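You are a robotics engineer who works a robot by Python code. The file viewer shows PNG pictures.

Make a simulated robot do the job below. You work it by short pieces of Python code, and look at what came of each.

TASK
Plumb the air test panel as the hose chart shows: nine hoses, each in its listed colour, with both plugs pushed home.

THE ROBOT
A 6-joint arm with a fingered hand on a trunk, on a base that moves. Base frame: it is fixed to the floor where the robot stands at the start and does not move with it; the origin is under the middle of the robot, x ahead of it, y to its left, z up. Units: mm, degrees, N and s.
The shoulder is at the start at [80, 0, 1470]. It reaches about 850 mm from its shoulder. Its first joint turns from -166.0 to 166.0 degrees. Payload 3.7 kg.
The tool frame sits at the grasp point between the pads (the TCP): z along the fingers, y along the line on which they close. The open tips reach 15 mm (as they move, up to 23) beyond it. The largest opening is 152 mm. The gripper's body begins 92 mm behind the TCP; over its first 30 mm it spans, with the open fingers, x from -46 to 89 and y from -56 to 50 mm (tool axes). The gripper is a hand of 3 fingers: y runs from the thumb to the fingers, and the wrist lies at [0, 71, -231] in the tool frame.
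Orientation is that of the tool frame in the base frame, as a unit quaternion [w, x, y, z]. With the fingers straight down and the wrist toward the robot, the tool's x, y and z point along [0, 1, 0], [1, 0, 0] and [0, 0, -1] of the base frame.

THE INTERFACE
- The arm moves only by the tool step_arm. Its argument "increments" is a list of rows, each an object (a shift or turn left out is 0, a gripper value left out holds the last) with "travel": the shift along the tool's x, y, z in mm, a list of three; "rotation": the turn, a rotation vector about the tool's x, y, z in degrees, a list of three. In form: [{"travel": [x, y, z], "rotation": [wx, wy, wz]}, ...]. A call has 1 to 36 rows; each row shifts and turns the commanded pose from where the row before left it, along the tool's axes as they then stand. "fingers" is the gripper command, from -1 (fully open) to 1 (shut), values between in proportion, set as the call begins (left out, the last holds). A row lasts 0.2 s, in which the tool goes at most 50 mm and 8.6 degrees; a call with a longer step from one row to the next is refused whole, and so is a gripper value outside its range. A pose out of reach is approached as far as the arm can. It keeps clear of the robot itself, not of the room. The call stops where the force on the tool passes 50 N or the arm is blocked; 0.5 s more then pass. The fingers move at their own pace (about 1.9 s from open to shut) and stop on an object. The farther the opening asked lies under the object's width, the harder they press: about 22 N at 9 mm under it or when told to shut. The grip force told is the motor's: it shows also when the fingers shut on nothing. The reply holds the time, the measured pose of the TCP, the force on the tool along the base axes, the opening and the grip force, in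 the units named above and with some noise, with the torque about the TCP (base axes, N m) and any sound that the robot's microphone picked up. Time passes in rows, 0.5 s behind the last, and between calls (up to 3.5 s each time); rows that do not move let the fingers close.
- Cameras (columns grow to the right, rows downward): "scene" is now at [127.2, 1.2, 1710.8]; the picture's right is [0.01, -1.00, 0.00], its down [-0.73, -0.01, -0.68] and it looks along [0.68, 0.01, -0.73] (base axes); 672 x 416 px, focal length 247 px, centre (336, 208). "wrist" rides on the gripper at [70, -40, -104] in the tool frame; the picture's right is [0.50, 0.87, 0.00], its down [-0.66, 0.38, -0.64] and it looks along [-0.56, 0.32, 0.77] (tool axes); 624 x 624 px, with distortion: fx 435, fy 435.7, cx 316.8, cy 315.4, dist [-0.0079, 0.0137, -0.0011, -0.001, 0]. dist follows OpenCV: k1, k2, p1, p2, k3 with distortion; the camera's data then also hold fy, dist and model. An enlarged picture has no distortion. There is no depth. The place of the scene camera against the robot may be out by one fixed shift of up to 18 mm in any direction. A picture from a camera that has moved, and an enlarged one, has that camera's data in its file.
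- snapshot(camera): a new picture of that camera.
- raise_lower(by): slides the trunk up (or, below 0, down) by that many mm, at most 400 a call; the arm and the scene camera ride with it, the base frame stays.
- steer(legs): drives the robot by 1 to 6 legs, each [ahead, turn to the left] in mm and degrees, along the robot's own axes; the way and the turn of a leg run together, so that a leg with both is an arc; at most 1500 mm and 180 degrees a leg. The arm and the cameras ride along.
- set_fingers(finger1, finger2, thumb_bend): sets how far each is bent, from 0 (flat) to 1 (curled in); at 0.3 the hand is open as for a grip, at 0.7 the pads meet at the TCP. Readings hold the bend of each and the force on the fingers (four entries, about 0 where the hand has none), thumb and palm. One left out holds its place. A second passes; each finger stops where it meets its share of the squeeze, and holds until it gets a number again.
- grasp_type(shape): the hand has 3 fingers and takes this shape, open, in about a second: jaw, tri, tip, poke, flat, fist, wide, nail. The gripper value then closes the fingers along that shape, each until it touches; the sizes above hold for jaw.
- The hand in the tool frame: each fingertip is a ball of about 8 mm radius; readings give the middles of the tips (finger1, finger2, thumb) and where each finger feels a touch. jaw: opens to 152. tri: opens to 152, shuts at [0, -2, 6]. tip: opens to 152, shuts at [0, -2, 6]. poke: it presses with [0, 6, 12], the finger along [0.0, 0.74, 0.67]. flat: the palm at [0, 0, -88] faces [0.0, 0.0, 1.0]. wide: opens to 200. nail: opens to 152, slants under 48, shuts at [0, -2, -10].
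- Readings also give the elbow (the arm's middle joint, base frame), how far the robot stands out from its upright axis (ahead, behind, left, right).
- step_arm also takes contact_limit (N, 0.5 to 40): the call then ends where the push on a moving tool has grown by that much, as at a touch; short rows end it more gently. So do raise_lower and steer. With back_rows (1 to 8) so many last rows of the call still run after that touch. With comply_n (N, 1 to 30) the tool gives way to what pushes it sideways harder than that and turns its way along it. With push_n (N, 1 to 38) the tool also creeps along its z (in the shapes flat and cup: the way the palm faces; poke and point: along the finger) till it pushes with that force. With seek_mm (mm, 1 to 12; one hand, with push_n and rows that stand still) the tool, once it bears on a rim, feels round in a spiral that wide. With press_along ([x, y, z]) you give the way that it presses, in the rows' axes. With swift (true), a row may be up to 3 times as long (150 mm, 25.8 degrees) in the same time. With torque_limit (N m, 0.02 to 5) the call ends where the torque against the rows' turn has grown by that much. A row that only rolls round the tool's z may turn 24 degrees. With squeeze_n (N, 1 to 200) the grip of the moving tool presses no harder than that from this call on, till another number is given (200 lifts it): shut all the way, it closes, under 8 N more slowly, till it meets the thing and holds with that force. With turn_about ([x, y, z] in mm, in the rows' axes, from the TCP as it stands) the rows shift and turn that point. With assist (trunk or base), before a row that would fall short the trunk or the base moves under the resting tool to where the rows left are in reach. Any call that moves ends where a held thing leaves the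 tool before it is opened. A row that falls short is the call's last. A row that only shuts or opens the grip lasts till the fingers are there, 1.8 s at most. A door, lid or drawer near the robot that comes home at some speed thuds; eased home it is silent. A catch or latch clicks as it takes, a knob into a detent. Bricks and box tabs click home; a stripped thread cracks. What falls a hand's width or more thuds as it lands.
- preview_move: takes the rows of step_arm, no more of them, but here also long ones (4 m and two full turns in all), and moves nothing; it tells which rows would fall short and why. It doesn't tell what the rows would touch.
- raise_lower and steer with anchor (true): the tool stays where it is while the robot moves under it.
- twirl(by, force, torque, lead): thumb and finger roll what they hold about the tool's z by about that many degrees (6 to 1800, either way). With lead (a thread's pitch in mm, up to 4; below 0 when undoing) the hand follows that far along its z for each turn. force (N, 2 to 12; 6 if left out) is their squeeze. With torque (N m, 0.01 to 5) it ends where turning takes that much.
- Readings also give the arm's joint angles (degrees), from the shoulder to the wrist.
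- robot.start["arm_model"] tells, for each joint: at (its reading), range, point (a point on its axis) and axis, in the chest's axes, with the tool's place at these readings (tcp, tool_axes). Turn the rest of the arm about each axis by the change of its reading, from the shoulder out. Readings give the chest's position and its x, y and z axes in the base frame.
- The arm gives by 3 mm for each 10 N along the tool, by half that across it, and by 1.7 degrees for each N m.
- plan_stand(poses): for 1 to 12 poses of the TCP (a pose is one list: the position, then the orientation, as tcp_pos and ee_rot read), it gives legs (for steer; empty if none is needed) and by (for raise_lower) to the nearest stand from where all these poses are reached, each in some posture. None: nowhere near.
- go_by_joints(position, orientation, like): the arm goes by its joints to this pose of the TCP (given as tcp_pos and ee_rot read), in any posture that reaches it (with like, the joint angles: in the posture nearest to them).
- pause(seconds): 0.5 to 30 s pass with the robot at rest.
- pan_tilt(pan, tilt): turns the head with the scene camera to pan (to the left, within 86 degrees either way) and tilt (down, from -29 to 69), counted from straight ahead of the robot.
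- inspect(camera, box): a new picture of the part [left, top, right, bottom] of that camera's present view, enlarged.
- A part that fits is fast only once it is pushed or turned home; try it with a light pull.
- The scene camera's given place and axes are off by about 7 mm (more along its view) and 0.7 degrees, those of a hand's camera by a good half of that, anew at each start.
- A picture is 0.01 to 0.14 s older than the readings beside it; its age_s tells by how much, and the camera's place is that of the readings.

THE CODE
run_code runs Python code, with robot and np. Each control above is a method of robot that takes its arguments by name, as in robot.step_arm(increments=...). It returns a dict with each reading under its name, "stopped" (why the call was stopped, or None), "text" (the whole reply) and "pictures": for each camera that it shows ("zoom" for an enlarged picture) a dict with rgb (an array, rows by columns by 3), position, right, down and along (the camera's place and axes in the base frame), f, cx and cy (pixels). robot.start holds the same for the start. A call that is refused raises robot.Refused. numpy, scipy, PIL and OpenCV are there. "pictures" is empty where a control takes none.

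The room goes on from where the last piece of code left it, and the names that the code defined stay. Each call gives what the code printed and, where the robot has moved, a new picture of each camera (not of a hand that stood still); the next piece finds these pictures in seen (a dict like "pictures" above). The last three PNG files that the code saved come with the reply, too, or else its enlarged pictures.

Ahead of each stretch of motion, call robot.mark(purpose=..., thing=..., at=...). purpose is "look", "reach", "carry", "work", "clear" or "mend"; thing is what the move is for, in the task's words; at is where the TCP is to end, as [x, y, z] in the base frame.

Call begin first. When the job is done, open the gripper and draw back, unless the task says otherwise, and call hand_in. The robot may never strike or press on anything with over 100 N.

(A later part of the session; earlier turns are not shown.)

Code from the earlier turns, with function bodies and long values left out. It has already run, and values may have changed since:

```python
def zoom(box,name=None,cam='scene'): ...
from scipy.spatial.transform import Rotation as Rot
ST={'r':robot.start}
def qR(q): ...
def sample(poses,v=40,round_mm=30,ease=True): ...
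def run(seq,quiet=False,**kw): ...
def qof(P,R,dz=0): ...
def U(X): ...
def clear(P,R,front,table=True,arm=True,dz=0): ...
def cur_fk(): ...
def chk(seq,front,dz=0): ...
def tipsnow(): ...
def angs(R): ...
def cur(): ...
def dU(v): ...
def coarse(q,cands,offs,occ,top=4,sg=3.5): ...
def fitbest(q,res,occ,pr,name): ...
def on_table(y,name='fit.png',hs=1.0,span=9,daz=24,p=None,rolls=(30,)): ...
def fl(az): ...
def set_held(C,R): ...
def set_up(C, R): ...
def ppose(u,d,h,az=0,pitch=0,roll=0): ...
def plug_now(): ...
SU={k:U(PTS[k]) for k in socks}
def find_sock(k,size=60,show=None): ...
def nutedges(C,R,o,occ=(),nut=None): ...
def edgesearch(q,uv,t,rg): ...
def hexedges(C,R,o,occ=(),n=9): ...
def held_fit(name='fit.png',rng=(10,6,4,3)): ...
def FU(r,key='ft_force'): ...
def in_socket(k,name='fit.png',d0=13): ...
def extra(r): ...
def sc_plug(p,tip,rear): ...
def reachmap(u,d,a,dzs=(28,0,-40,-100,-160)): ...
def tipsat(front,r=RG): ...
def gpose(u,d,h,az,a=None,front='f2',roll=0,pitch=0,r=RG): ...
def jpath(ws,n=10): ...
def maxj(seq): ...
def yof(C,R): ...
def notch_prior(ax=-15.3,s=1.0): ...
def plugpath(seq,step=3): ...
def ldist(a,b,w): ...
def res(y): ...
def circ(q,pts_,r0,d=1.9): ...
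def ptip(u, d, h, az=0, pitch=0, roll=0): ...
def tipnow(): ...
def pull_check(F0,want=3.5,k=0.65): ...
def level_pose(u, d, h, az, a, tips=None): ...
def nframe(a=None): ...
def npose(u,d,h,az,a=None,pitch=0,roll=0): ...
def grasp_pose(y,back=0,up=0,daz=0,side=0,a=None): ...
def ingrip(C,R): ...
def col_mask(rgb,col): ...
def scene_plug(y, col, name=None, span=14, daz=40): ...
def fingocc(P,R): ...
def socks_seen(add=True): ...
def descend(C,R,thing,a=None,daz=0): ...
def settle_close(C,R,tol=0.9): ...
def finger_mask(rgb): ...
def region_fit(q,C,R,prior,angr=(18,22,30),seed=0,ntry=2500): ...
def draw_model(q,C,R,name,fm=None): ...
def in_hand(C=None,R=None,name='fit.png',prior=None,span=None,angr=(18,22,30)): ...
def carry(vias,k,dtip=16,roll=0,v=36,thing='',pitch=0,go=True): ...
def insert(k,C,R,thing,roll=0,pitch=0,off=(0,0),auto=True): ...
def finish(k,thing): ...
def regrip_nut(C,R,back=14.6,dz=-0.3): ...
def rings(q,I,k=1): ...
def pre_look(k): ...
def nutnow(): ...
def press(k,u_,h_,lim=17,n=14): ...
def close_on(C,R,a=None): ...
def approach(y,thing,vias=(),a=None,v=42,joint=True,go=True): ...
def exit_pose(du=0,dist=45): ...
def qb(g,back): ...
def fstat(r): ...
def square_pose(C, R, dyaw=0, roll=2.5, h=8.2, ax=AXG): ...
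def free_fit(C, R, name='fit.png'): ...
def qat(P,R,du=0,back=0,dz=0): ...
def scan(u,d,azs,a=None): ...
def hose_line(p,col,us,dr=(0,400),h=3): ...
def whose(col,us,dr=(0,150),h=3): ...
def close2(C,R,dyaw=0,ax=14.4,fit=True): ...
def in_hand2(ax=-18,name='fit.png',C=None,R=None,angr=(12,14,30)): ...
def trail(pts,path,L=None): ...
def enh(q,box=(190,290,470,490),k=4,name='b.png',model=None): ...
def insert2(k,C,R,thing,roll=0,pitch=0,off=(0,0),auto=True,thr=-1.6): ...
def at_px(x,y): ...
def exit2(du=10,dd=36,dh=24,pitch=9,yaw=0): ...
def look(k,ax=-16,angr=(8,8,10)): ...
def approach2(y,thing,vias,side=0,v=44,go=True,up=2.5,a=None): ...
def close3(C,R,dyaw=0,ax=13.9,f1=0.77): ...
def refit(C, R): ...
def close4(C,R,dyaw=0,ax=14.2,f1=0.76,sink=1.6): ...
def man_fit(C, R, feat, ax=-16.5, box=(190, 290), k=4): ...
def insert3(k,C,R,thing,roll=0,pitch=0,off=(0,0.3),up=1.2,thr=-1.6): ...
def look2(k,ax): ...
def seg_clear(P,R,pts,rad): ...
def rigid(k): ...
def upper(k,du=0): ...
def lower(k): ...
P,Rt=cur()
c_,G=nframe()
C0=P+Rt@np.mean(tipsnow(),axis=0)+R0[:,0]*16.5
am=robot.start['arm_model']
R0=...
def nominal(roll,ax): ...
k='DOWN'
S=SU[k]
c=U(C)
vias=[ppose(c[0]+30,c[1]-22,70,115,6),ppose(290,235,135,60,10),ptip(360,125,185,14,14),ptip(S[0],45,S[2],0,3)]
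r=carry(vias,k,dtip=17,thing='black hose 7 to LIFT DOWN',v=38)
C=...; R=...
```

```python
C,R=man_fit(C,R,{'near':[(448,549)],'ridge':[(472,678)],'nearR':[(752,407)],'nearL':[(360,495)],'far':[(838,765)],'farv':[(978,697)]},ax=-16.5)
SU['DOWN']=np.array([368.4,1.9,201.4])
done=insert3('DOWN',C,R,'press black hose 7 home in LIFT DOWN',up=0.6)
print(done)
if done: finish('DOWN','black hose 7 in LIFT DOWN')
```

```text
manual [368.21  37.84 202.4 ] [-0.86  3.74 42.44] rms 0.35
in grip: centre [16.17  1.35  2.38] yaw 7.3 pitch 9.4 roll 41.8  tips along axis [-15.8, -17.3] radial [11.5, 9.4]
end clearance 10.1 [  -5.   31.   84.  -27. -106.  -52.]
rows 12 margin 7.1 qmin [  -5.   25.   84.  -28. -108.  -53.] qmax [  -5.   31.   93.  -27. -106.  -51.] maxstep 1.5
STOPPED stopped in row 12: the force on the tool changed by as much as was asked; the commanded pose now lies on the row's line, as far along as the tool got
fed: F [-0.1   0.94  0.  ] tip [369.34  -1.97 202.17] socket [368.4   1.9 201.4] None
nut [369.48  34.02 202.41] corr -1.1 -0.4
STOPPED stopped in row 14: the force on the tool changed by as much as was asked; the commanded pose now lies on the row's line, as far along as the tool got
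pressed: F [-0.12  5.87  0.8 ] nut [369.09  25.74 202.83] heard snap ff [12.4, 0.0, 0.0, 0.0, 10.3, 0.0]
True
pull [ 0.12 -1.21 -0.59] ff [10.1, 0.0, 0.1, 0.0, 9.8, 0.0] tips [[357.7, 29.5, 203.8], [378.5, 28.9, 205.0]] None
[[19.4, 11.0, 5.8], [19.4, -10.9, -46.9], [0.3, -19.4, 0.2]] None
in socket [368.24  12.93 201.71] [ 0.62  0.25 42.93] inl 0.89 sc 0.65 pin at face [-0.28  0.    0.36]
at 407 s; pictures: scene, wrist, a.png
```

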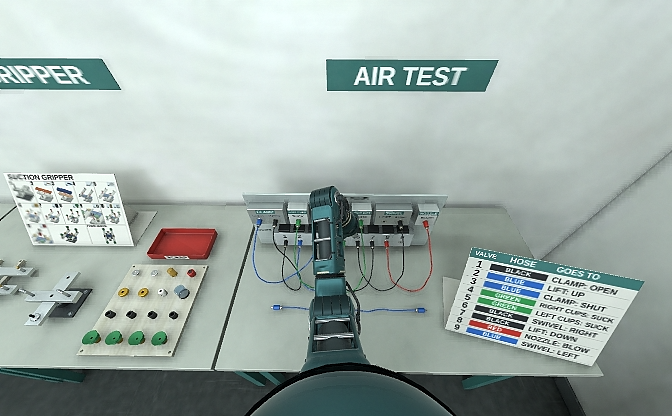

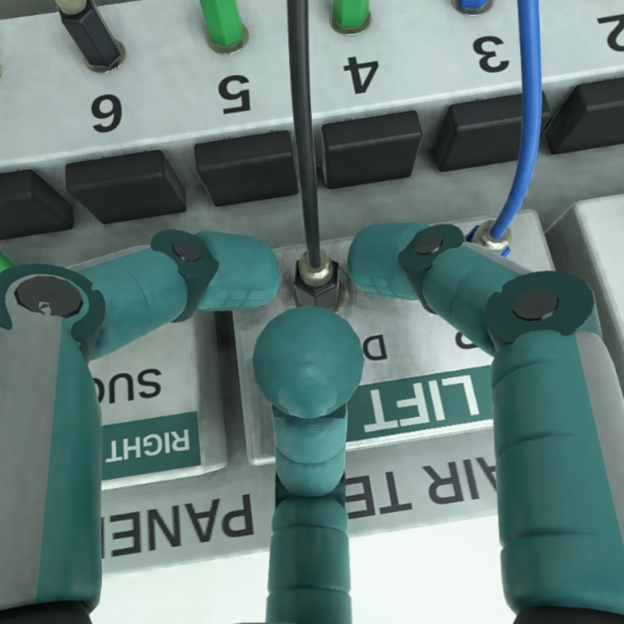

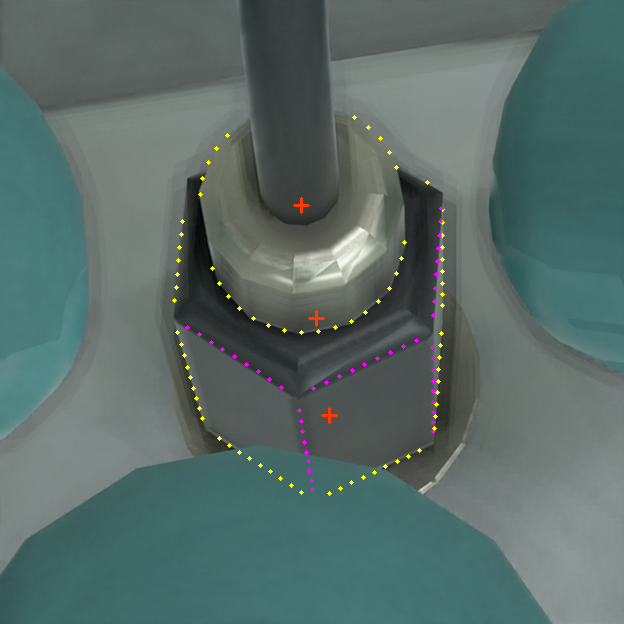

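```python
X=at_px(421,310); yR=scene_plug([X[0],X[1],-90],'blue','b.png'); p=zoom([225,185,485,385],'s.png')
y=[yR[0]-1,yR[1]+1.8,yR[2]]
out=approach2(y,'right plug of blue hose 9',[exit2(8,44,24,12),npose(510,195,175,-38,pitch=18)],v=44)
if out:
    C,R=out
    if abs(angs(R)[0]-y[2])<6 and np.hypot(*(U(C)[:2]-y[:2]))<5:
        o=close5(C,R,dyaw=0,sink=1.4)
        if o: C,R=o
```

```text
scene plug [655.51 231.06 -90.  ] score 1.03
rows 16 margin 8.9 qmin [  -5.   -7.   60.  -42. -106.  -52.] qmax [ 20.  27. 115. -27. -91.  21.] maxstep 11.5
clear panel 26.7 (pt 8) table 2.6
[[373, 39, 216], [399, 85, 221], [458, 133, 194], [511, 193, 180], [547, 193, 134], [581, 201, 96], [611, 219, 67], [635, 235, 33]]
[-0.32  0.38  0.  ] [0.0, 0.0, 0.1, 0.0, 0.0, 0.0] [[631.9, 215.5, 11.7], [633.2, 251.8, 11.4]]
plug [654.94 234.11   8.36] [-90.1    0.13  29.82] inliers 0.93 score 0.81
in grip: centre [17.93 -0.89 -5.27] yaw -0.2 pitch 0.5 roll 29.9  tips along axis [-23.1, -21.7] radial [18.9, 18.0]
half [15.6, 8.7, 6.4] [0.0, -13.4, 0.7]
trim [ 4.22  0.39 -4.91] [ 20.  18.  59. -27. -93.  21.] clear 76
[ 0.18 -1.48  2.5 ] [1.9, 0.0, 0.0, 0.0, 0.1, 0.1] tips [[-16.8, 15.9, -0.8], [-15.4, -11.9, -0.0]]
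[-0.05 -0.2   0.63] [8.5, 0.0, 0.1, 0.0, 8.9, 0.0] [0.67, 1.0, 0.68] [12.3  7.8  4.5] [-0.3 -7.8  1.2] diff [12.6 15.6  3.3] [[639.1, 221.7, 9.3], [641.4, 241.8, 10.8]]
[-0.25  0.21 -0.23] [11.3, 0.0, 0.1, 0.0, 12.1, 0.0] [0.68, 1.0, 0.67] [11.5  6.5  5. ] [ 0.5 -9.2  0.2] diff [11.  15.7  4.8] [[639.8, 222.8, 8.9], [640.0, 242.4, 10.6]]
tips apart 19.8
  region [(np.float64(5.564), [-1.0, -1.0, -2.0]), (np.float64(5.572), [-1.0, -3.0, -4.0]), (np.float64(5.575), [-0.0, -2.0, -5.0]), (np.float64(5.575), [-1.0, -1.0, -2.0])]
  region pose [656.16 231.43  12.53] [-82.47   8.67  24.95] tip [676.25 228.77  15.62]
  edge pose   [656.07 231.42  12.57] [-82.32   8.73  25.11] tip [676.15 228.71  15.69] inl 0.86
in grip: centre [14.86  1.11  4.18] yaw 7.5 pitch 8.6 roll 24.8  tips along axis [-15.4, -17.5] radial [10.8, 8.8]
pinch mid in plug frame [-16.45   0.75  -0.72]
at 415 s; pictures: scene, wrist, s.png, fit.png, b.png
```

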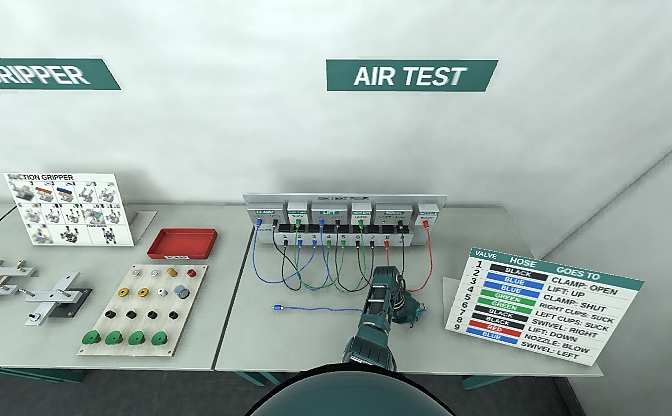

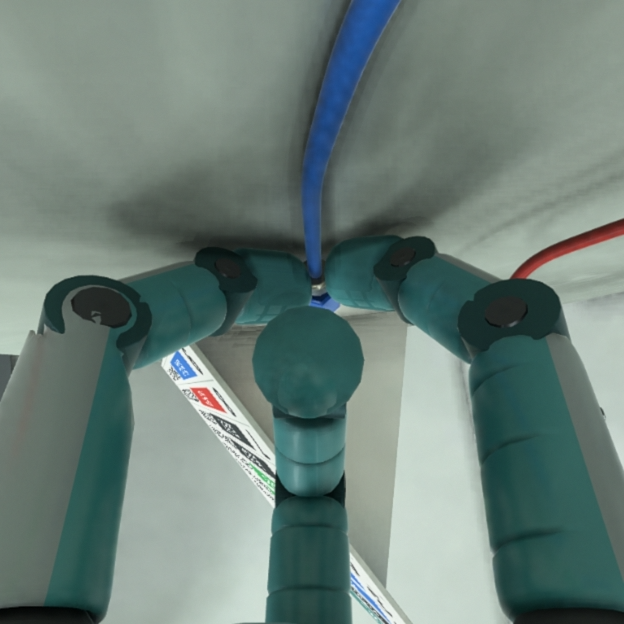

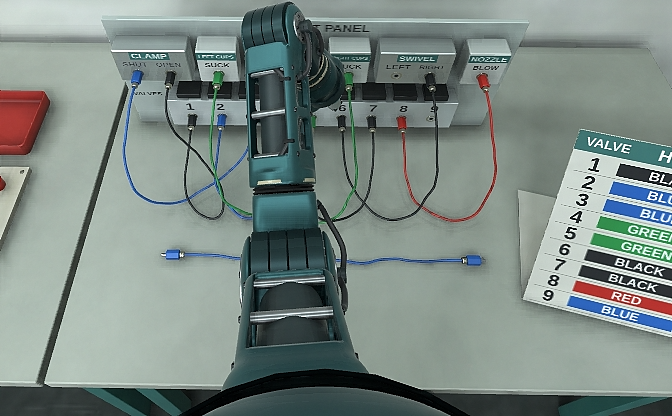

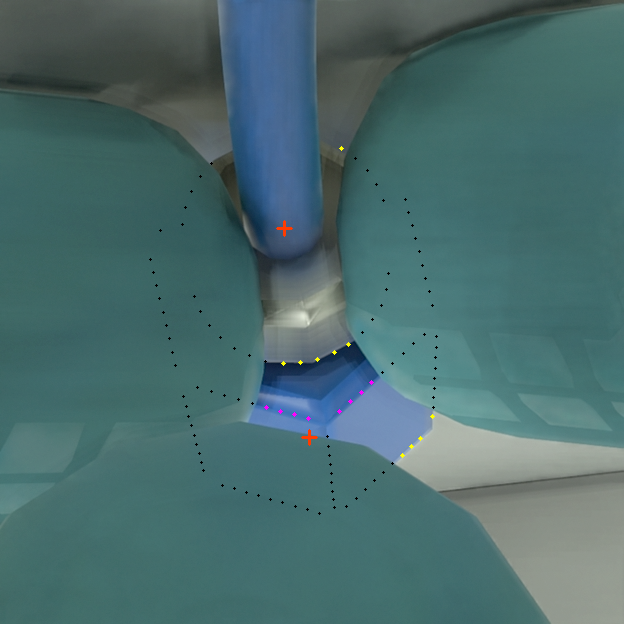

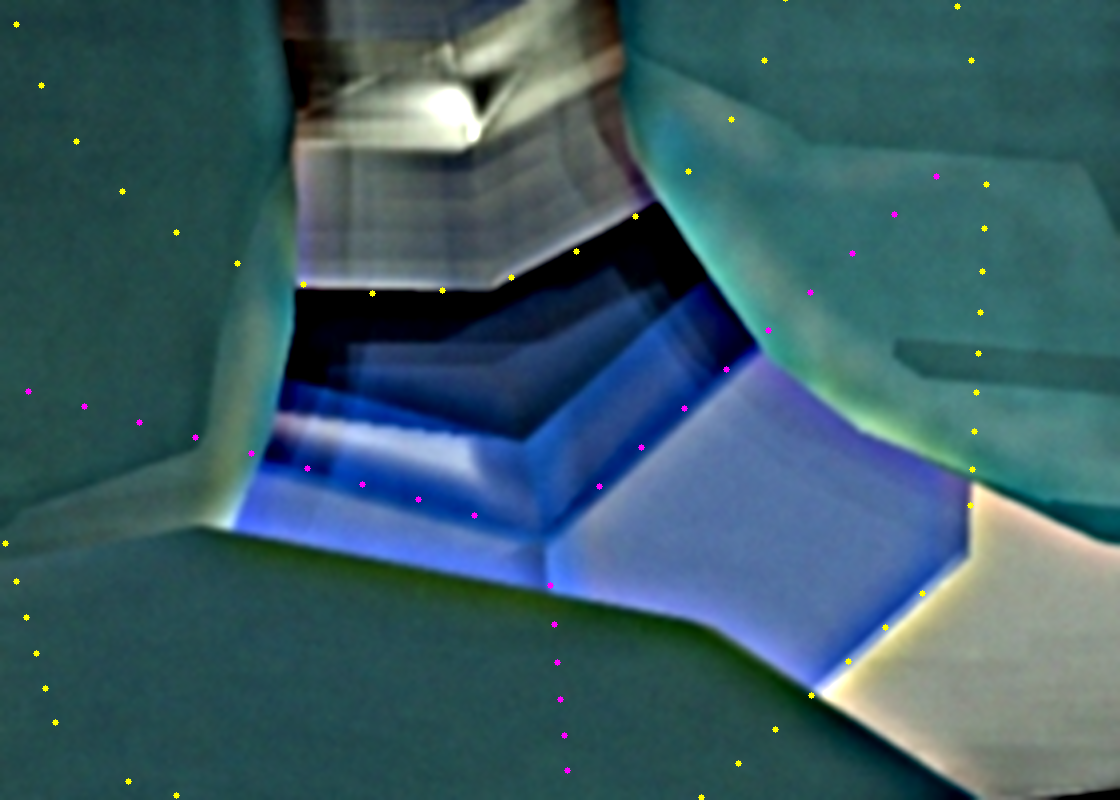

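```python
S=SU['V9']
for ro in(0,8,14,20):
    g=ptip(S[0],-8.3,S[2],roll=ro); g2=ptip(S[0]+20,90,92,roll=ro)
    print(ro,'plugs',seg_clear(*g,rigid('SWR'),8)[0],seg_clear(*g,rigid('BLOW'),8)[0],'SWR',seg_clear(*g,upper('SWR',10),2.5),'BLOW',seg_clear(*g,upper('BLOW',15),2.5),'panel',clear(*g,'f2')[0],clear(*g2,'f2')[0],qof(*g).round())
```

```text
0 plugs 22.5 27.4 SWR (np.float64(-11.3), 24, [586.0, 90.0, 142.0]) BLOW (np.float64(0.3), 51, [674.0, 84.0, 154.0]) panel (np.float64(11.503080469548255), 8) (np.float64(33.417165829890685), 34) [ 24.  41.  36. -23. -60. -62.]
8 plugs 29.8 23.1 SWR (np.float64(-6.6), 24, [586.0, 88.0, 146.0]) BLOW (np.float64(-9.6), 67, [672.0, 69.0, 177.0]) panel (np.float64(10.75550733894811), 8) (np.float64(30.573016334641522), 34) [ 27.  48.  22. -15. -54. -66.]
Traceback (most recent call last):
  File "code209", line 5, in <module>
    print(ro,'plugs',seg_clear(*g,rigid('SWR'),8)[0],seg_clear(*g,rigid('BLOW'),8)[0],'SWR',seg_clear(*g,upper('SWR',10),2.5),'BLOW',seg_clear(*g,upper('BLOW',15),2.5),'panel',clear(*g,'f2')[0],clear(*g2,'f2')[0],qof(*g).round())
                                                                                                                                                                                                                     ^^^^^^^^^^^^^
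AttributeError: 'NoneType' object has no attribute 'round'
at 415 s; pictures: none, as the robot has not moved
```

```python
k='V9'; c=U(C)
vias=[ppose(c[0]-8,c[1]-6,65,-68,7),ppose(640,185,98,-20,4,2),ptip(638,95,92,0,2,3),ptip(S[0]+14,42,S[2]+4,0,0,3)]
r=carry(vias,k,dtip=17,roll=3,thing='blue hose 9 to valve 9',v=32)
if r is not None: C,R=look2(k,-16.5)
```

```text
rows 19 margin 15.8 qmin [ 20.   6.  48. -30. -99. -77.] qmax [ 35.  35.  94. -14. -65.  17.] maxstep 9.7
clear panel 26.5 (pt 34) table 6.2
[[655, 230, 21, -80, 8], [648, 222, 67, -64, 7], [645, 207, 79, -48, 6], [642, 193, 91, -31, 5], [639, 164, 96, -14, 3], [633, 94, 87, 0, 1], [611, 38, 77, 0, 0]]
t 419.2 stop None tcp [955.4, -288.9, 932.6] F [0.4, 0.7, -0.5] M [0.01, 0.0, -0.01] bend [0.68, 1.0, 0.67] ff [11.3, 0.0, 0.0, 0.1, 12.3, 0.0]
   tips [[11.5, 6.5, 5.0], [19.4, -10.9, -46.9], [0.5, -9.2, 0.2]] q [26.8, 34.6, 0.0, 48.8, -18.1, -65.4, -67.4] chest [411.1, 74.7, 1477.0] base [408.9, 78.1, -12.2]
   ! touch: [[9.1, 2.6, 5.2], -, [3.8, -5.4, 6.9]]
held [611.69  37.75  76.45] [-0.29  0.28 28.05] socket [610.5   1.9  76.7]
at 420 s; pictures: scene, wrist, b.png, a.png
```

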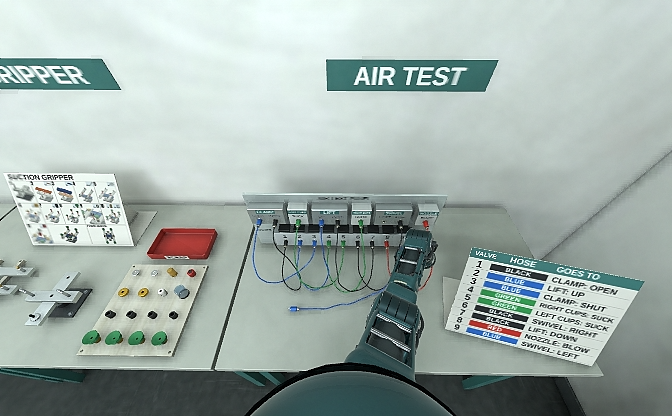

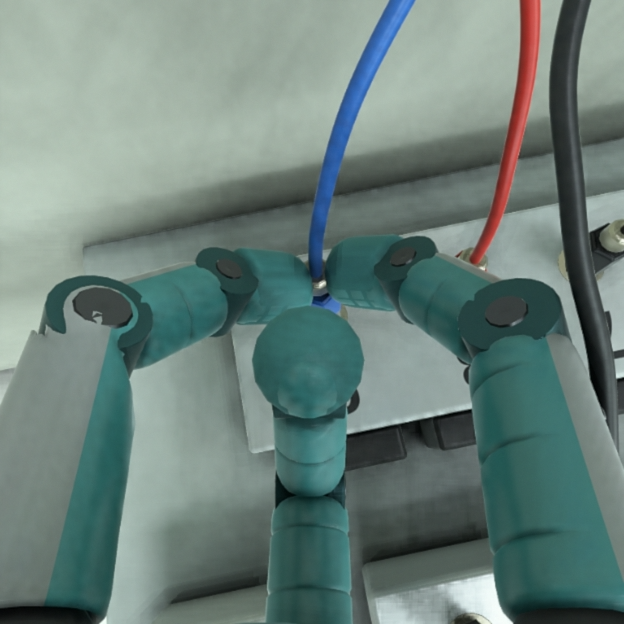

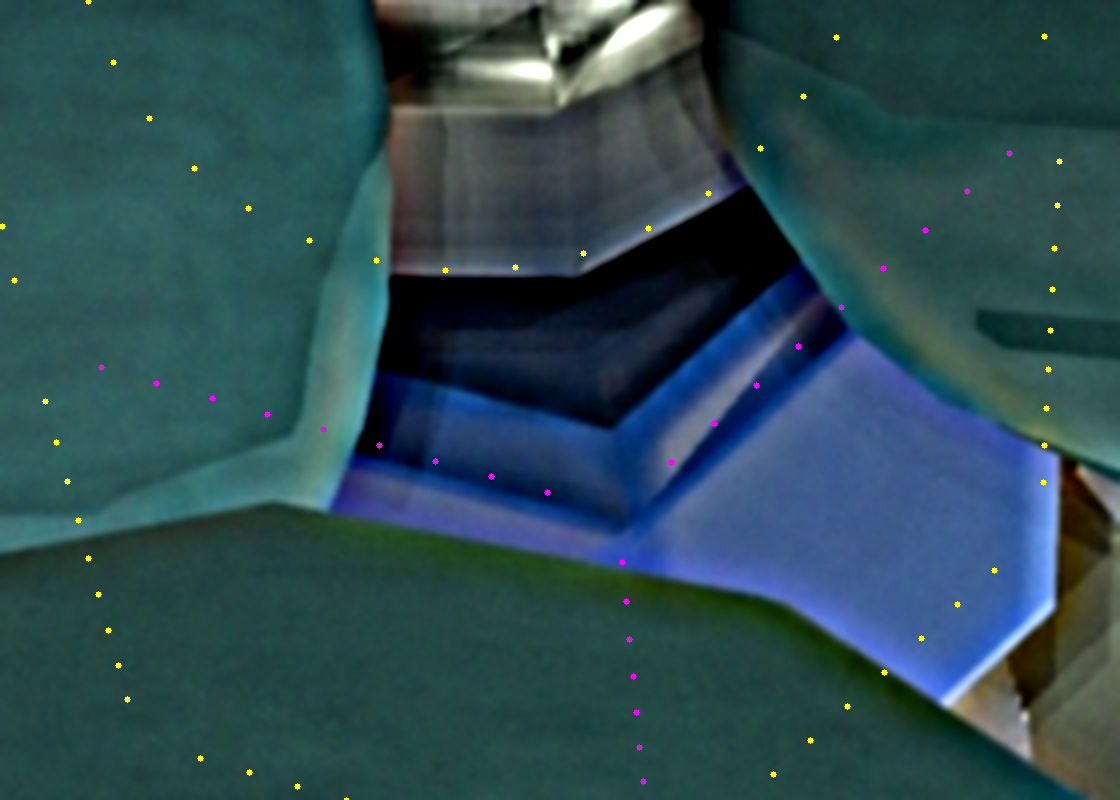

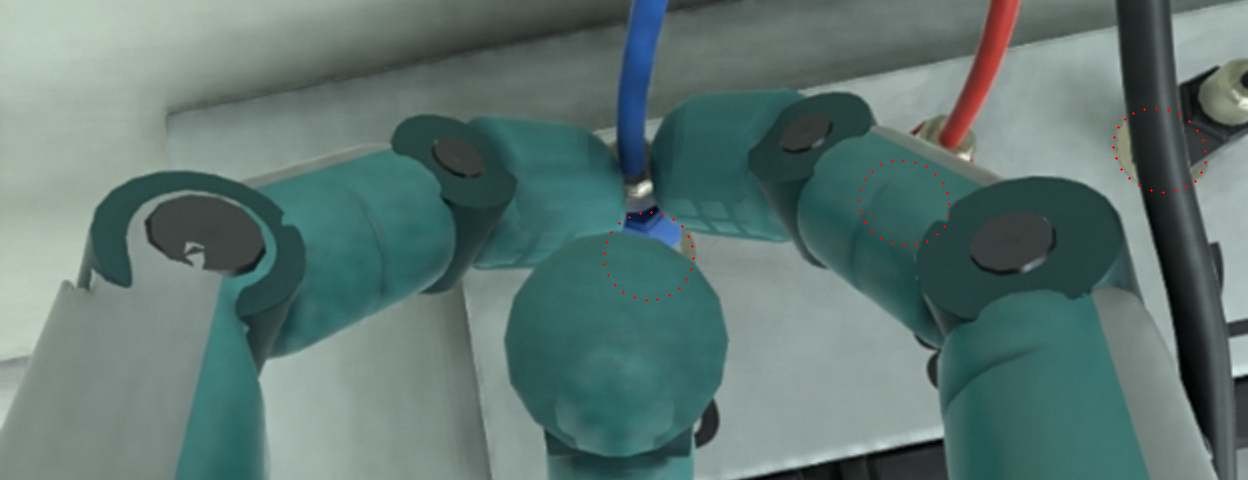

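```python
C,R=man_fit(C,R,{'near':[(630,533)],'nearR':[(853,337)],'nearL':[(353,456)],'far':[(945,706)],'farv':[(1057,608)],'sideR':[(1060,458)]},ax=-16.5)
SU['V9']=np.array([610.1,1.9,76.4])
done=insert3('V9',C,R,'press blue hose 9 home in valve 9',off=(0,0.6),up=1.2,pitch=0.5)
print(done)
if done: finish('V9','blue hose 9 in valve 9')
```

```text
manual [611.66  37.74  77.3 ] [-1.04  3.84 28.49] rms 0.22
in grip: centre [14.74  1.18  5.02] yaw 7.0 pitch 12.2 roll 25.3  tips along axis [-15.6, -17.4] radial [10.6, 9.1]
end clearance 8.0 [ 25.  48.  22. -22. -57. -62.]
rows 12 margin 22.6 qmin [ 25.  36.  25. -21. -65. -67.] qmax [ 26.  47.  46. -19. -58. -63.] maxstep 3.1
STOPPED stopped in row 12: the force on the tool changed by as much as was asked; the commanded pose now lies on the row's line, as far along as the tool got
fed: F [ 0.33  0.54 -0.6 ] tip [610.63  -0.95  76.91] socket [610.1   1.9  76.4] None
nut [610.71  35.05  76.69] corr -0.6 0.9
pressed: F [ 2.03  9.49 -1.  ] nut [609.8   26.82  77.46] heard snap ff [8.4, 0.0, 0.1, 0.0, 14.7, 0.1]
True
pull [ 1.97 -0.83 -1.79] ff [8.4, 0.0, 0.0, 0.0, 12.2, 0.0] tips [[597.6, 27.3, 79.1], [617.5, 28.8, 79.1]] None
[[18.9, 11.1, 6.4], [19.4, -10.9, -46.9], [-0.2, -19.5, -0.6]] None
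in socket [609.72  11.21  76.2 ] [-1.77  0.24 28.39] inl 0.93 sc 0.66 pin at face [-0.09  0.   -0.16]
at 428 s; pictures: scene, wrist, a.png
```

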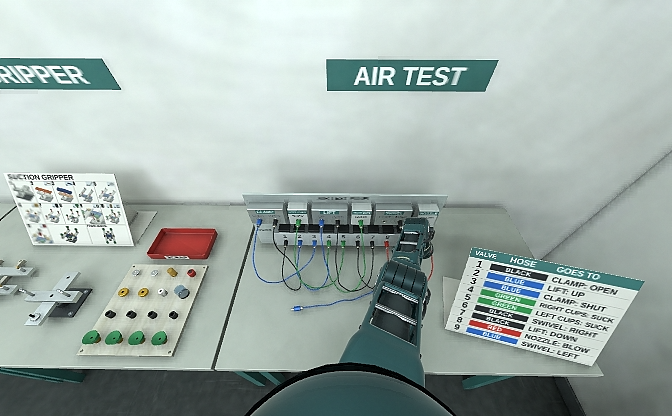

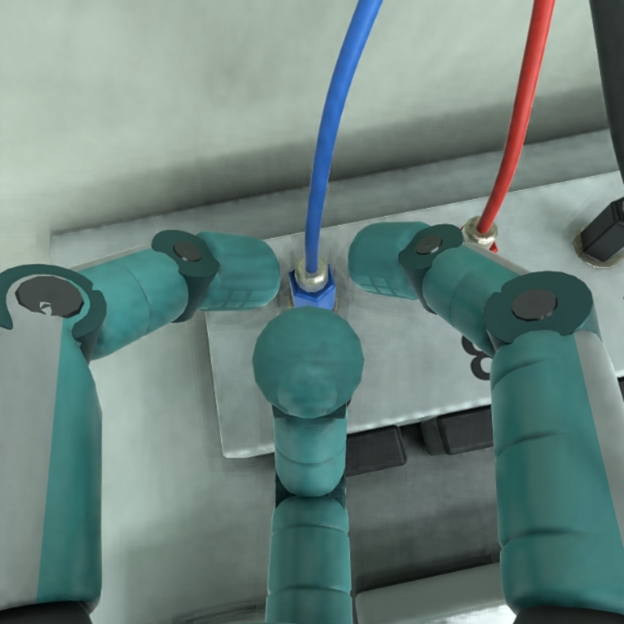

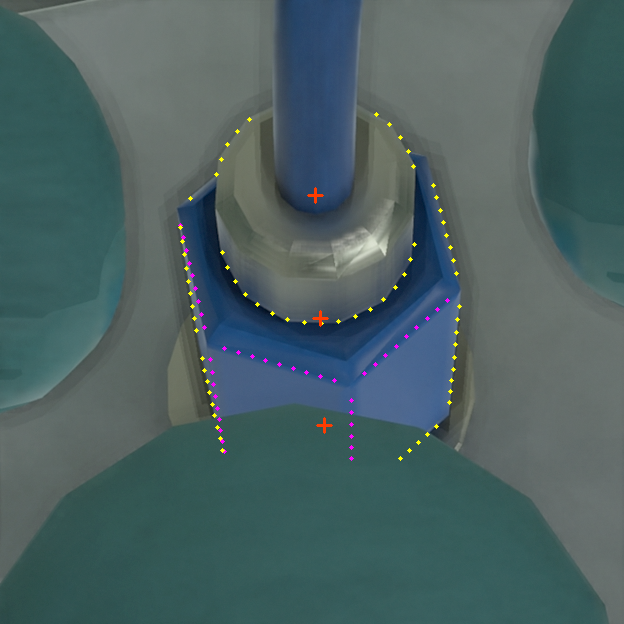

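```python
X=at_px(297,308); yF=scene_plug([X[0],X[1],100],'blue','b.png'); scan(yF[0],yF[1],[yF[2]+3,yF[2],yF[2]-4,yF[2]-8])
p=zoom([225,185,485,385],'s.png')
```

```text
scene plug [231.25 231.72  98.  ] score 1.03
101.0 trunk -260 0 clear 136 pt 87 [   1.   13.   67.   28.  -61. -163.]
98.0 trunk -260 0 clear 141 pt 87 [   1.   11.   69.   27.  -61. -160.]
94.0 trunk -260 0 clear 147 pt 87 [   1.    9.   72.   25.  -60. -155.]
90.0 trunk -260 0 clear 153 pt 87 [   1.    7.   74.   24.  -59. -151.]
at 428 s; pictures: b.png, s.png
```

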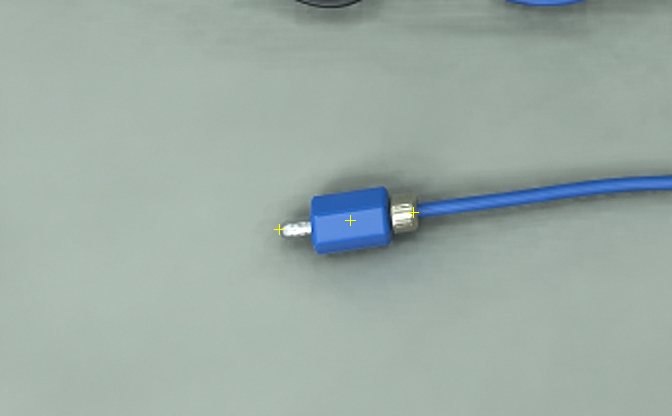

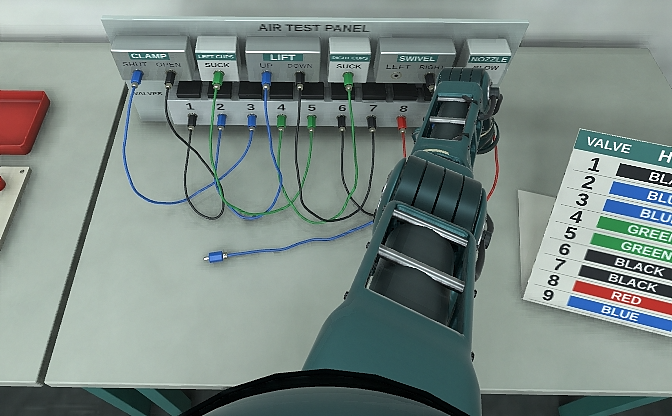

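```python
y=[yF[0]+1.2,yF[1]-0.3,yF[2]-1]
out=approach2(y,'second plug of blue hose 9',[exit2(5,62,28,4),npose(570,195,135,15,pitch=6),npose(390,240,115,62,pitch=3)],v=44)
if out:
    C,R=out
    if abs(angs(R)[0]-y[2])<6 and np.hypot(*(U(C)[:2]-y[:2]))<5:
        o=close5(C,R,dyaw=-1,sink=1.4)
        if o: C,R=o
```

```text
rows 18 margin 13.0 qmin [   1.   -1.   46.  -19.  -79. -159.] qmax [ 43.  38. 105.  27. -61. -69.] maxstep 18.4
clear panel 27.9 (pt 8) table 2.6
[[612, 42, 90], [608, 110, 112], [583, 173, 131], [527, 196, 136], [464, 208, 128], [409, 228, 123], [356, 228, 102], [297, 222, 72], [252, 227, 33]]
[0.31 0.03 0.3 ] [0.0, 0.0, 0.0, 0.0, 0.0, 0.0] [[256.5, 245.0, 10.9], [251.8, 208.5, 11.5]]
plug [234.06 230.23   8.14] [99.27  0.02 30.41] inliers 0.96 score 0.82
in grip: centre [16.11  0.34 -4.96] yaw 2.4 pitch 0.0 roll 30.4  tips along axis [-19.7, -21.0] radial [18.4, 18.9]
half [16.3, 9.1, 5.7] [0.0, -14.0, 0.2]
trim [-2.47  0.04 -5.22] [   1.   12.   67.   27.  -61. -161.] clear 138
[1.62 1.28 3.7 ] [3.6, 0.0, 0.0, 0.0, 0.0, 0.0] tips [[-17.3, 14.5, -1.2], [-16.6, -13.5, -0.0]]
[0.54 0.11 1.23] [10.2, 0.0, 0.0, 0.0, 10.8, 0.0] [0.67, 1.0, 0.68] [12.1  7.6  4.8] [ 0.2 -8.5  1.5] diff [11.9 16.1  3.3] [[250.8, 239.0, 8.4], [246.1, 219.2, 9.3]]
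tips apart 20.3
  region [(np.float64(5.572), [2.0, 1.0, 5.0]), (np.float64(5.573), [2.0, 1.0, 5.0]), (np.float64(5.576), [3.0, 2.0, 3.0]), (np.float64(5.58), [1.0, 0.0, 4.0])]
  region pose [231.69 233.52  10.57] [109.34   7.99  31.6 ] tip [212.53 240.24  13.42]
  edge pose   [232.55 233.21  10.88] [109.38   8.21  30.49] tip [213.41 239.95  13.81] inl 0.82
in grip: centre [15.5   2.68  3.36] yaw 11.1 pitch 8.1 roll 30.2  tips along axis [-15.5, -17.5] radial [11.5, 8.7]
pinch mid in plug frame [-16.49   1.35  -0.44]
at 435 s; pictures: scene, wrist, fit.png, b.png
```

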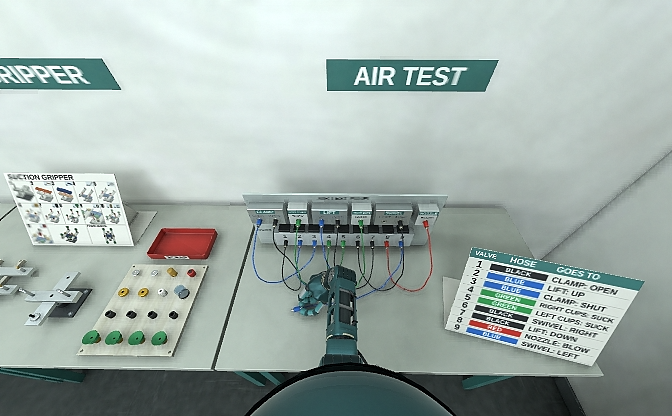

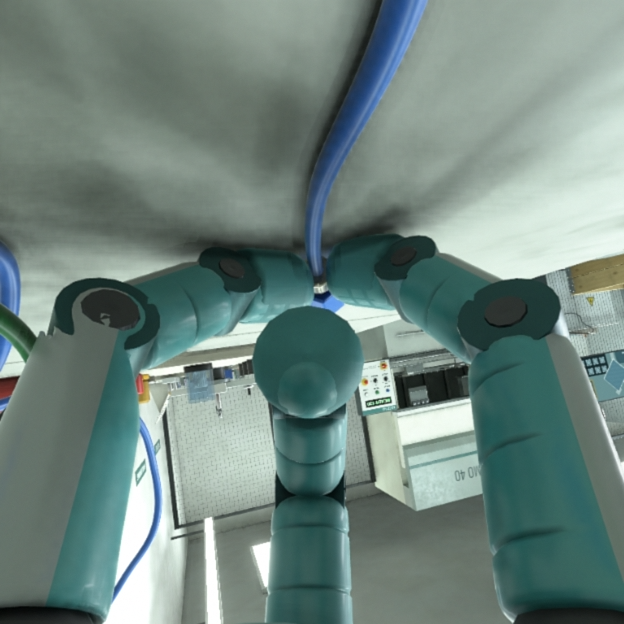

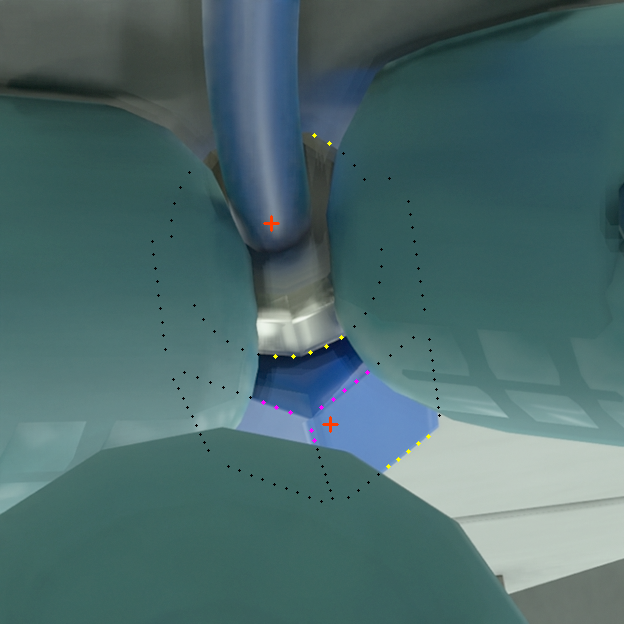

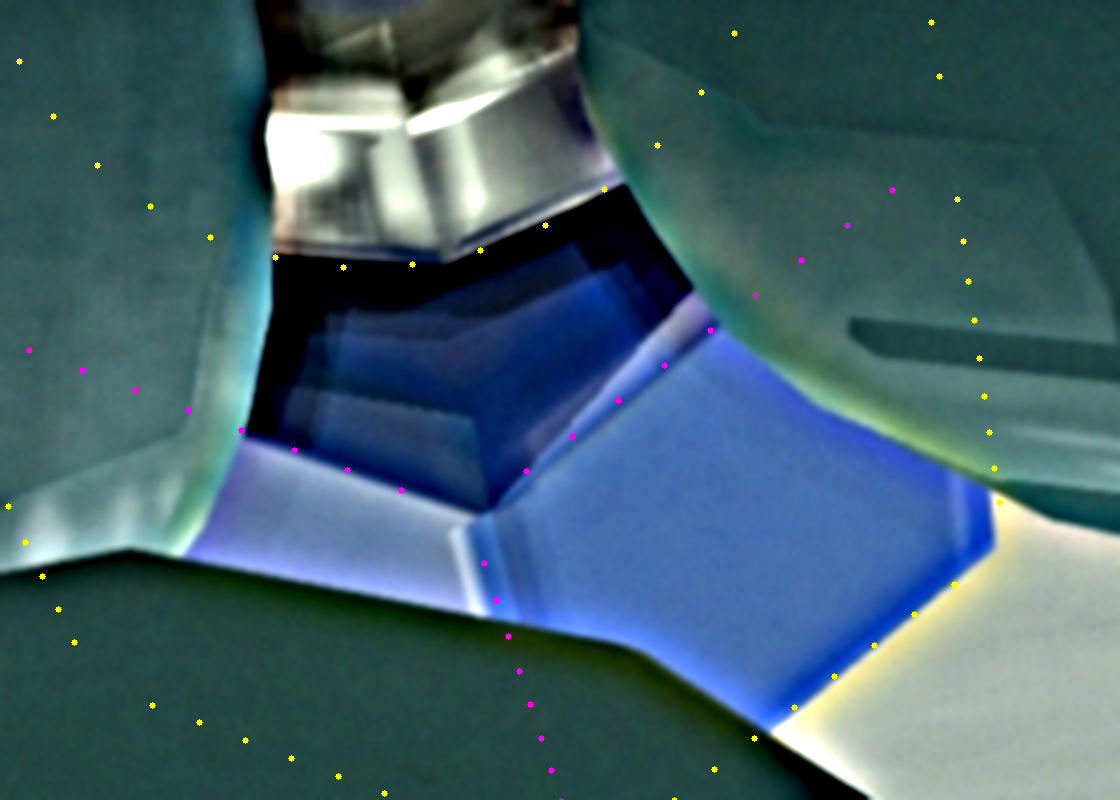

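```python
k='SWL'; S=SU[k]; c=U(C)
vias=[ppose(c[0]+25,c[1]+3,72,98,8),ppose(400,205,140,48,10),ptip(515,120,188,10,10),ptip(S[0],45,S[2],0,2)]
r=carry(vias,k,dtip=17,thing='blue hose 9 to SWIVEL LEFT',v=38)
if r is not None: C,R=look2(k,-16.5)
```

```text
rows 19 margin 14.8 qmin [   2.   -4.   73.  -24. -100. -157.] qmax [ 25.  28. 115.  26. -63. -65.] maxstep 10.9
clear panel 36.9 (pt 8) table 10.9
[[238, 234, 25, 107, 8], [286, 230, 86, 88, 8], [344, 217, 114, 67, 9], [404, 202, 142, 47, 10], [468, 167, 166, 26, 10], [522, 111, 191, 6, 7], [528, 38, 202, 0, 0]]
t 438.7 stop None tcp [971.4, -208.7, 1061.2] F [0.1, -1.1, -0.2] M [-0.02, 0.02, -0.02] bend [0.67, 1.0, 0.68] ff [9.3, 0.0, 0.0, 0.1, 10.9, 0.1]
   tips [[12.1, 7.6, 4.8], [19.4, -10.9, -46.9], [0.5, -7.2, 1.2]] q [15.0, 28.2, 0.0, 87.9, -24.2, -99.8, -65.3] chest [412.6, 74.6, 1476.2] base [408.9, 78.0, -12.2]
   ! touch: [[9.4, 1.6, 6.2], -, [4.9, -5.7, 7.3]]
held [528.47  37.73 202.76] [ 0.01 -0.02 30.61] socket [528.46   1.9  201.95]
at 439 s; pictures: scene, wrist, b.png, a.png
```

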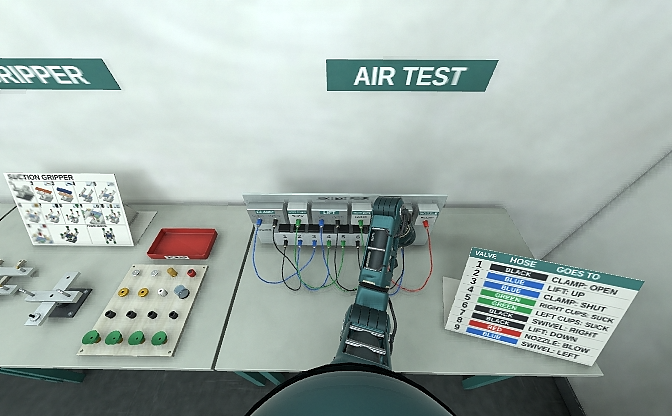

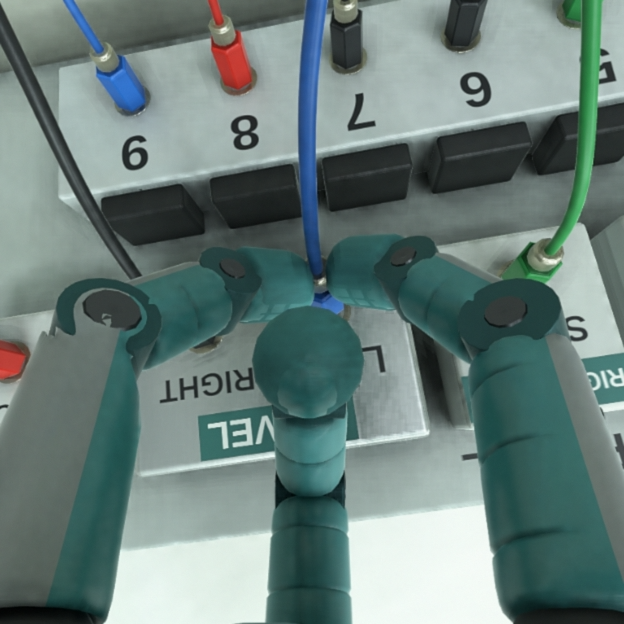

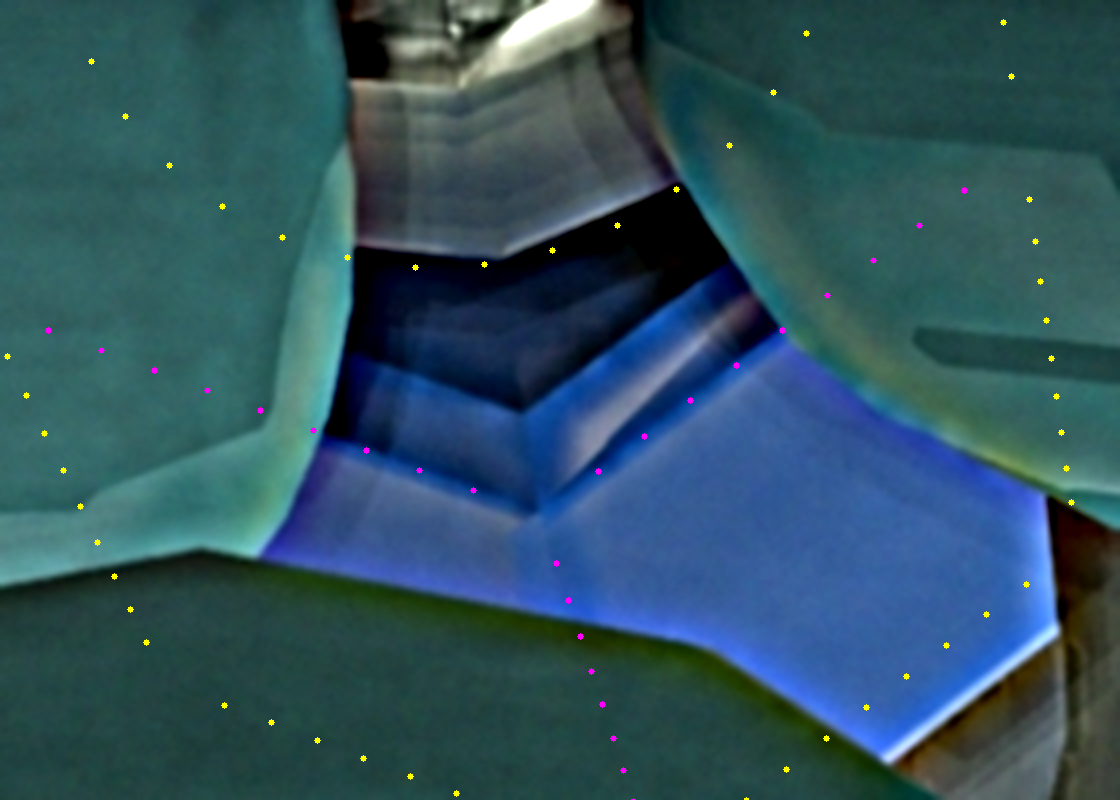

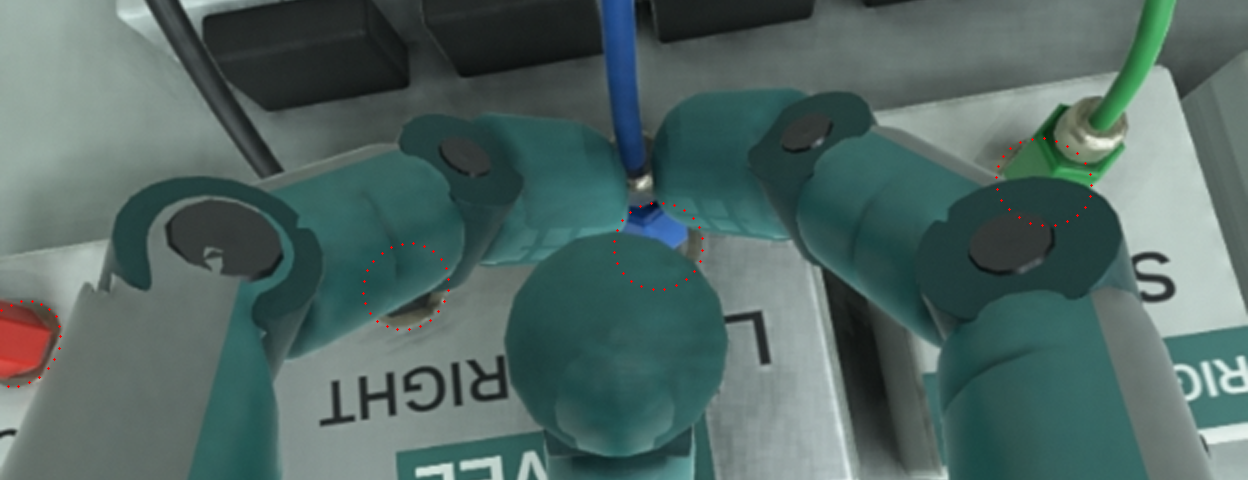

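```python
C,R=man_fit(C,R,{'near':[(541,521)],'ridge':[(562,618)],'nearR':[(787,335)],'nearL':[(325,437)],'far':[(886,764)],'farv':[(1060,632)],'sideR':[(1046,497)]},ax=-16.5)
SU['SWL']=np.array([528.4,1.9,201.5])
done=insert3('SWL',C,R,'press blue hose 9 home in SWIVEL LEFT',up=0.6)
print(done)
if done: finish('SWL','blue hose 9 in SWIVEL LEFT')
```

```text
manual [528.74  37.58 203.52] [-1.4   4.61 30.57] rms 0.30
in grip: centre [15.59  2.43  4.13] yaw 9.7 pitch 12.7 roll 30.3  tips along axis [-15.9, -17.1] radial [11.3, 8.0]
end clearance 6.5 [ 14.  36.  76. -25. -99. -66.]
rows 13 margin 13.8 qmin [  14.   29.   76.  -25. -101.  -67.] qmax [ 15.  35.  87. -24. -99. -66.] maxstep 1.6
STOPPED stopped in row 13: the force on the tool changed by as much as was asked; the commanded pose now lies on the row's line, as far along as the tool got
fed: F [0.67 0.26 0.  ] tip [527.79  -2.36 200.54] socket [528.4   1.9 201.5] None
nut [527.81  33.64 200.55] corr 0.6 1.6
STOPPED stopped in row 14: the force on the tool changed by as much as was asked; the commanded pose now lies on the row's line, as far along as the tool got
pressed: F [1.2  5.37 0.6 ] nut [527.99  26.69 201.33] heard snap ff [10.1, 0.1, 0.0, 0.1, 11.1, 0.0]
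True
pull [ 0.63 -1.07 -0.28] ff [8.9, 0.0, 0.0, 0.1, 10.8, 0.0] tips [[517.1, 27.2, 202.4], [536.1, 28.3, 204.3]] None
[[19.7, 10.8, 5.4], [19.4, -10.9, -46.9], [-0.2, -21.3, 0.0]] None
in socket [528.51  10.59 202.07] [ 0.15  2.63 30.36] inl 0.90 sc 0.65 pin at face [0.09 0.01 0.97]
at 448 s; pictures: scene, wrist, a.png
```

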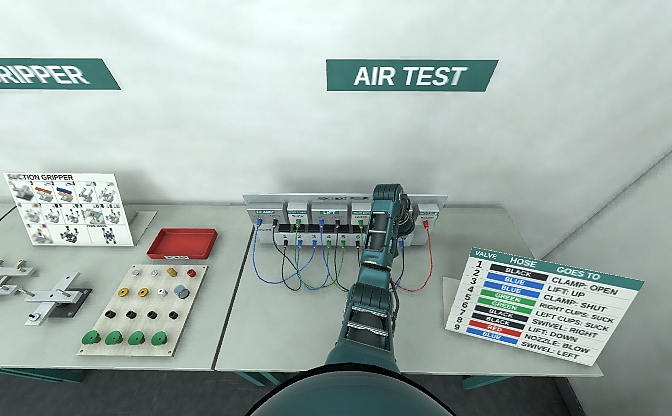

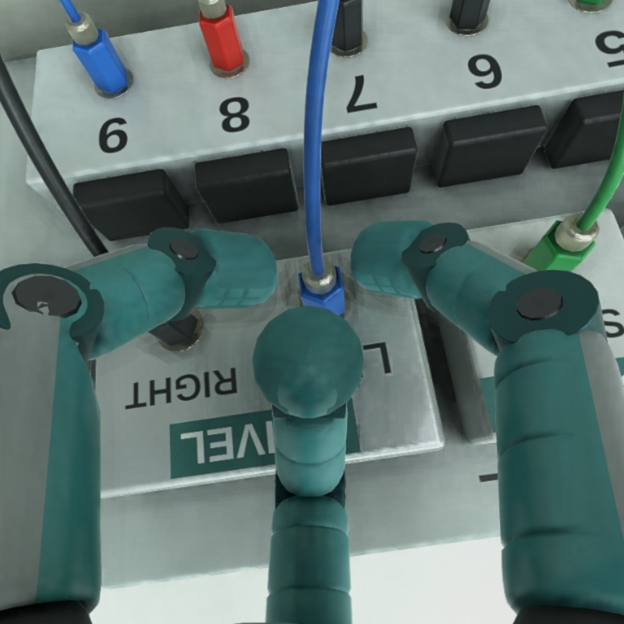

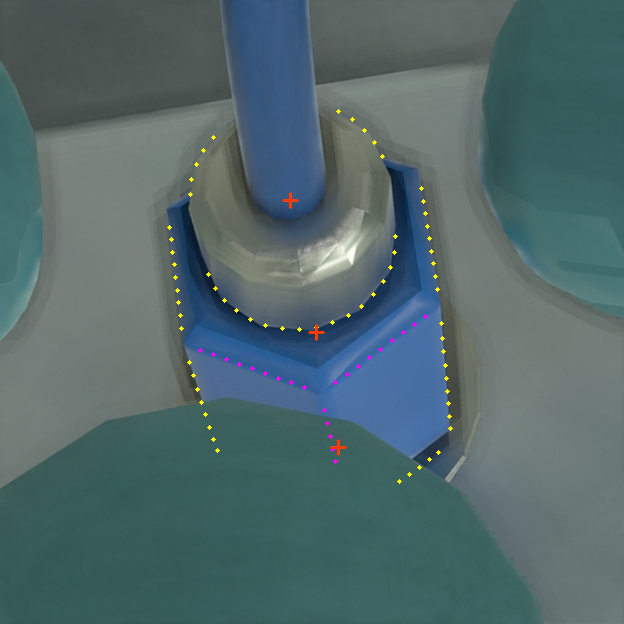

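```python
e1=exit2(6,44,24,10); m=npose(535,175,222,0,pitch=14); endp=npose(520,320,150,0,pitch=10)
seq=sample([cur(),e1,m,endp],v=36,round_mm=25); okk=chk(seq,'f2'); ds=[U(s_[0])[1] for s_ in seq]; i=next(j for j,d_ in enumerate(ds) if d_>150)+1; print(np.round(ds),i)
if okk:
    robot.mark(purpose='clear',thing='hands clear of the finished panel',at=[float(x) for x in endp[0]])
    r=run(seq[:i],quiet=True)
    if not r['stopped']: r=run(seq[i:]+[seq[-1]]*3,fingers=-1)
    zoom([235,185,455,322],'s.png'); zoom([238,192,350,262],'a.png'); zoom([338,192,450,262],'b.png')
```

```text
rows 11 margin 15.0 qmin [  15.  -24.   83.  -24. -100. -105.] qmax [ 55.  32. 128.  10. -67. -67.] maxstep 11.9
clear panel 22.4 (pt 8) table 136.0
[ 38.  61.  93. 128. 163. 196. 227. 258. 289. 309. 320.] 5
t 451.4 stop None tcp [712.3, -140.6, 1009.9] F [-0.6, -0.7, -0.4] M [0.02, 0.0, -0.01] bend [0.3, 0.3, 0.3] ff [0.0, 0.0, 0.0, 0.0, 0.1, 0.0]
   tips [[72.8, 42.5, 7.1], [-73.1, 42.6, 5.8], [-0.2, -84.5, 5.9]] q [54.7, -23.5, 0.0, 128.2, 10.0, -67.1, -105.0] chest [411.8, 75.5, 1476.1] base [408.9, 78.0, -12.2]
at 451 s; pictures: scene, wrist, s.png, a.png, b.png
```

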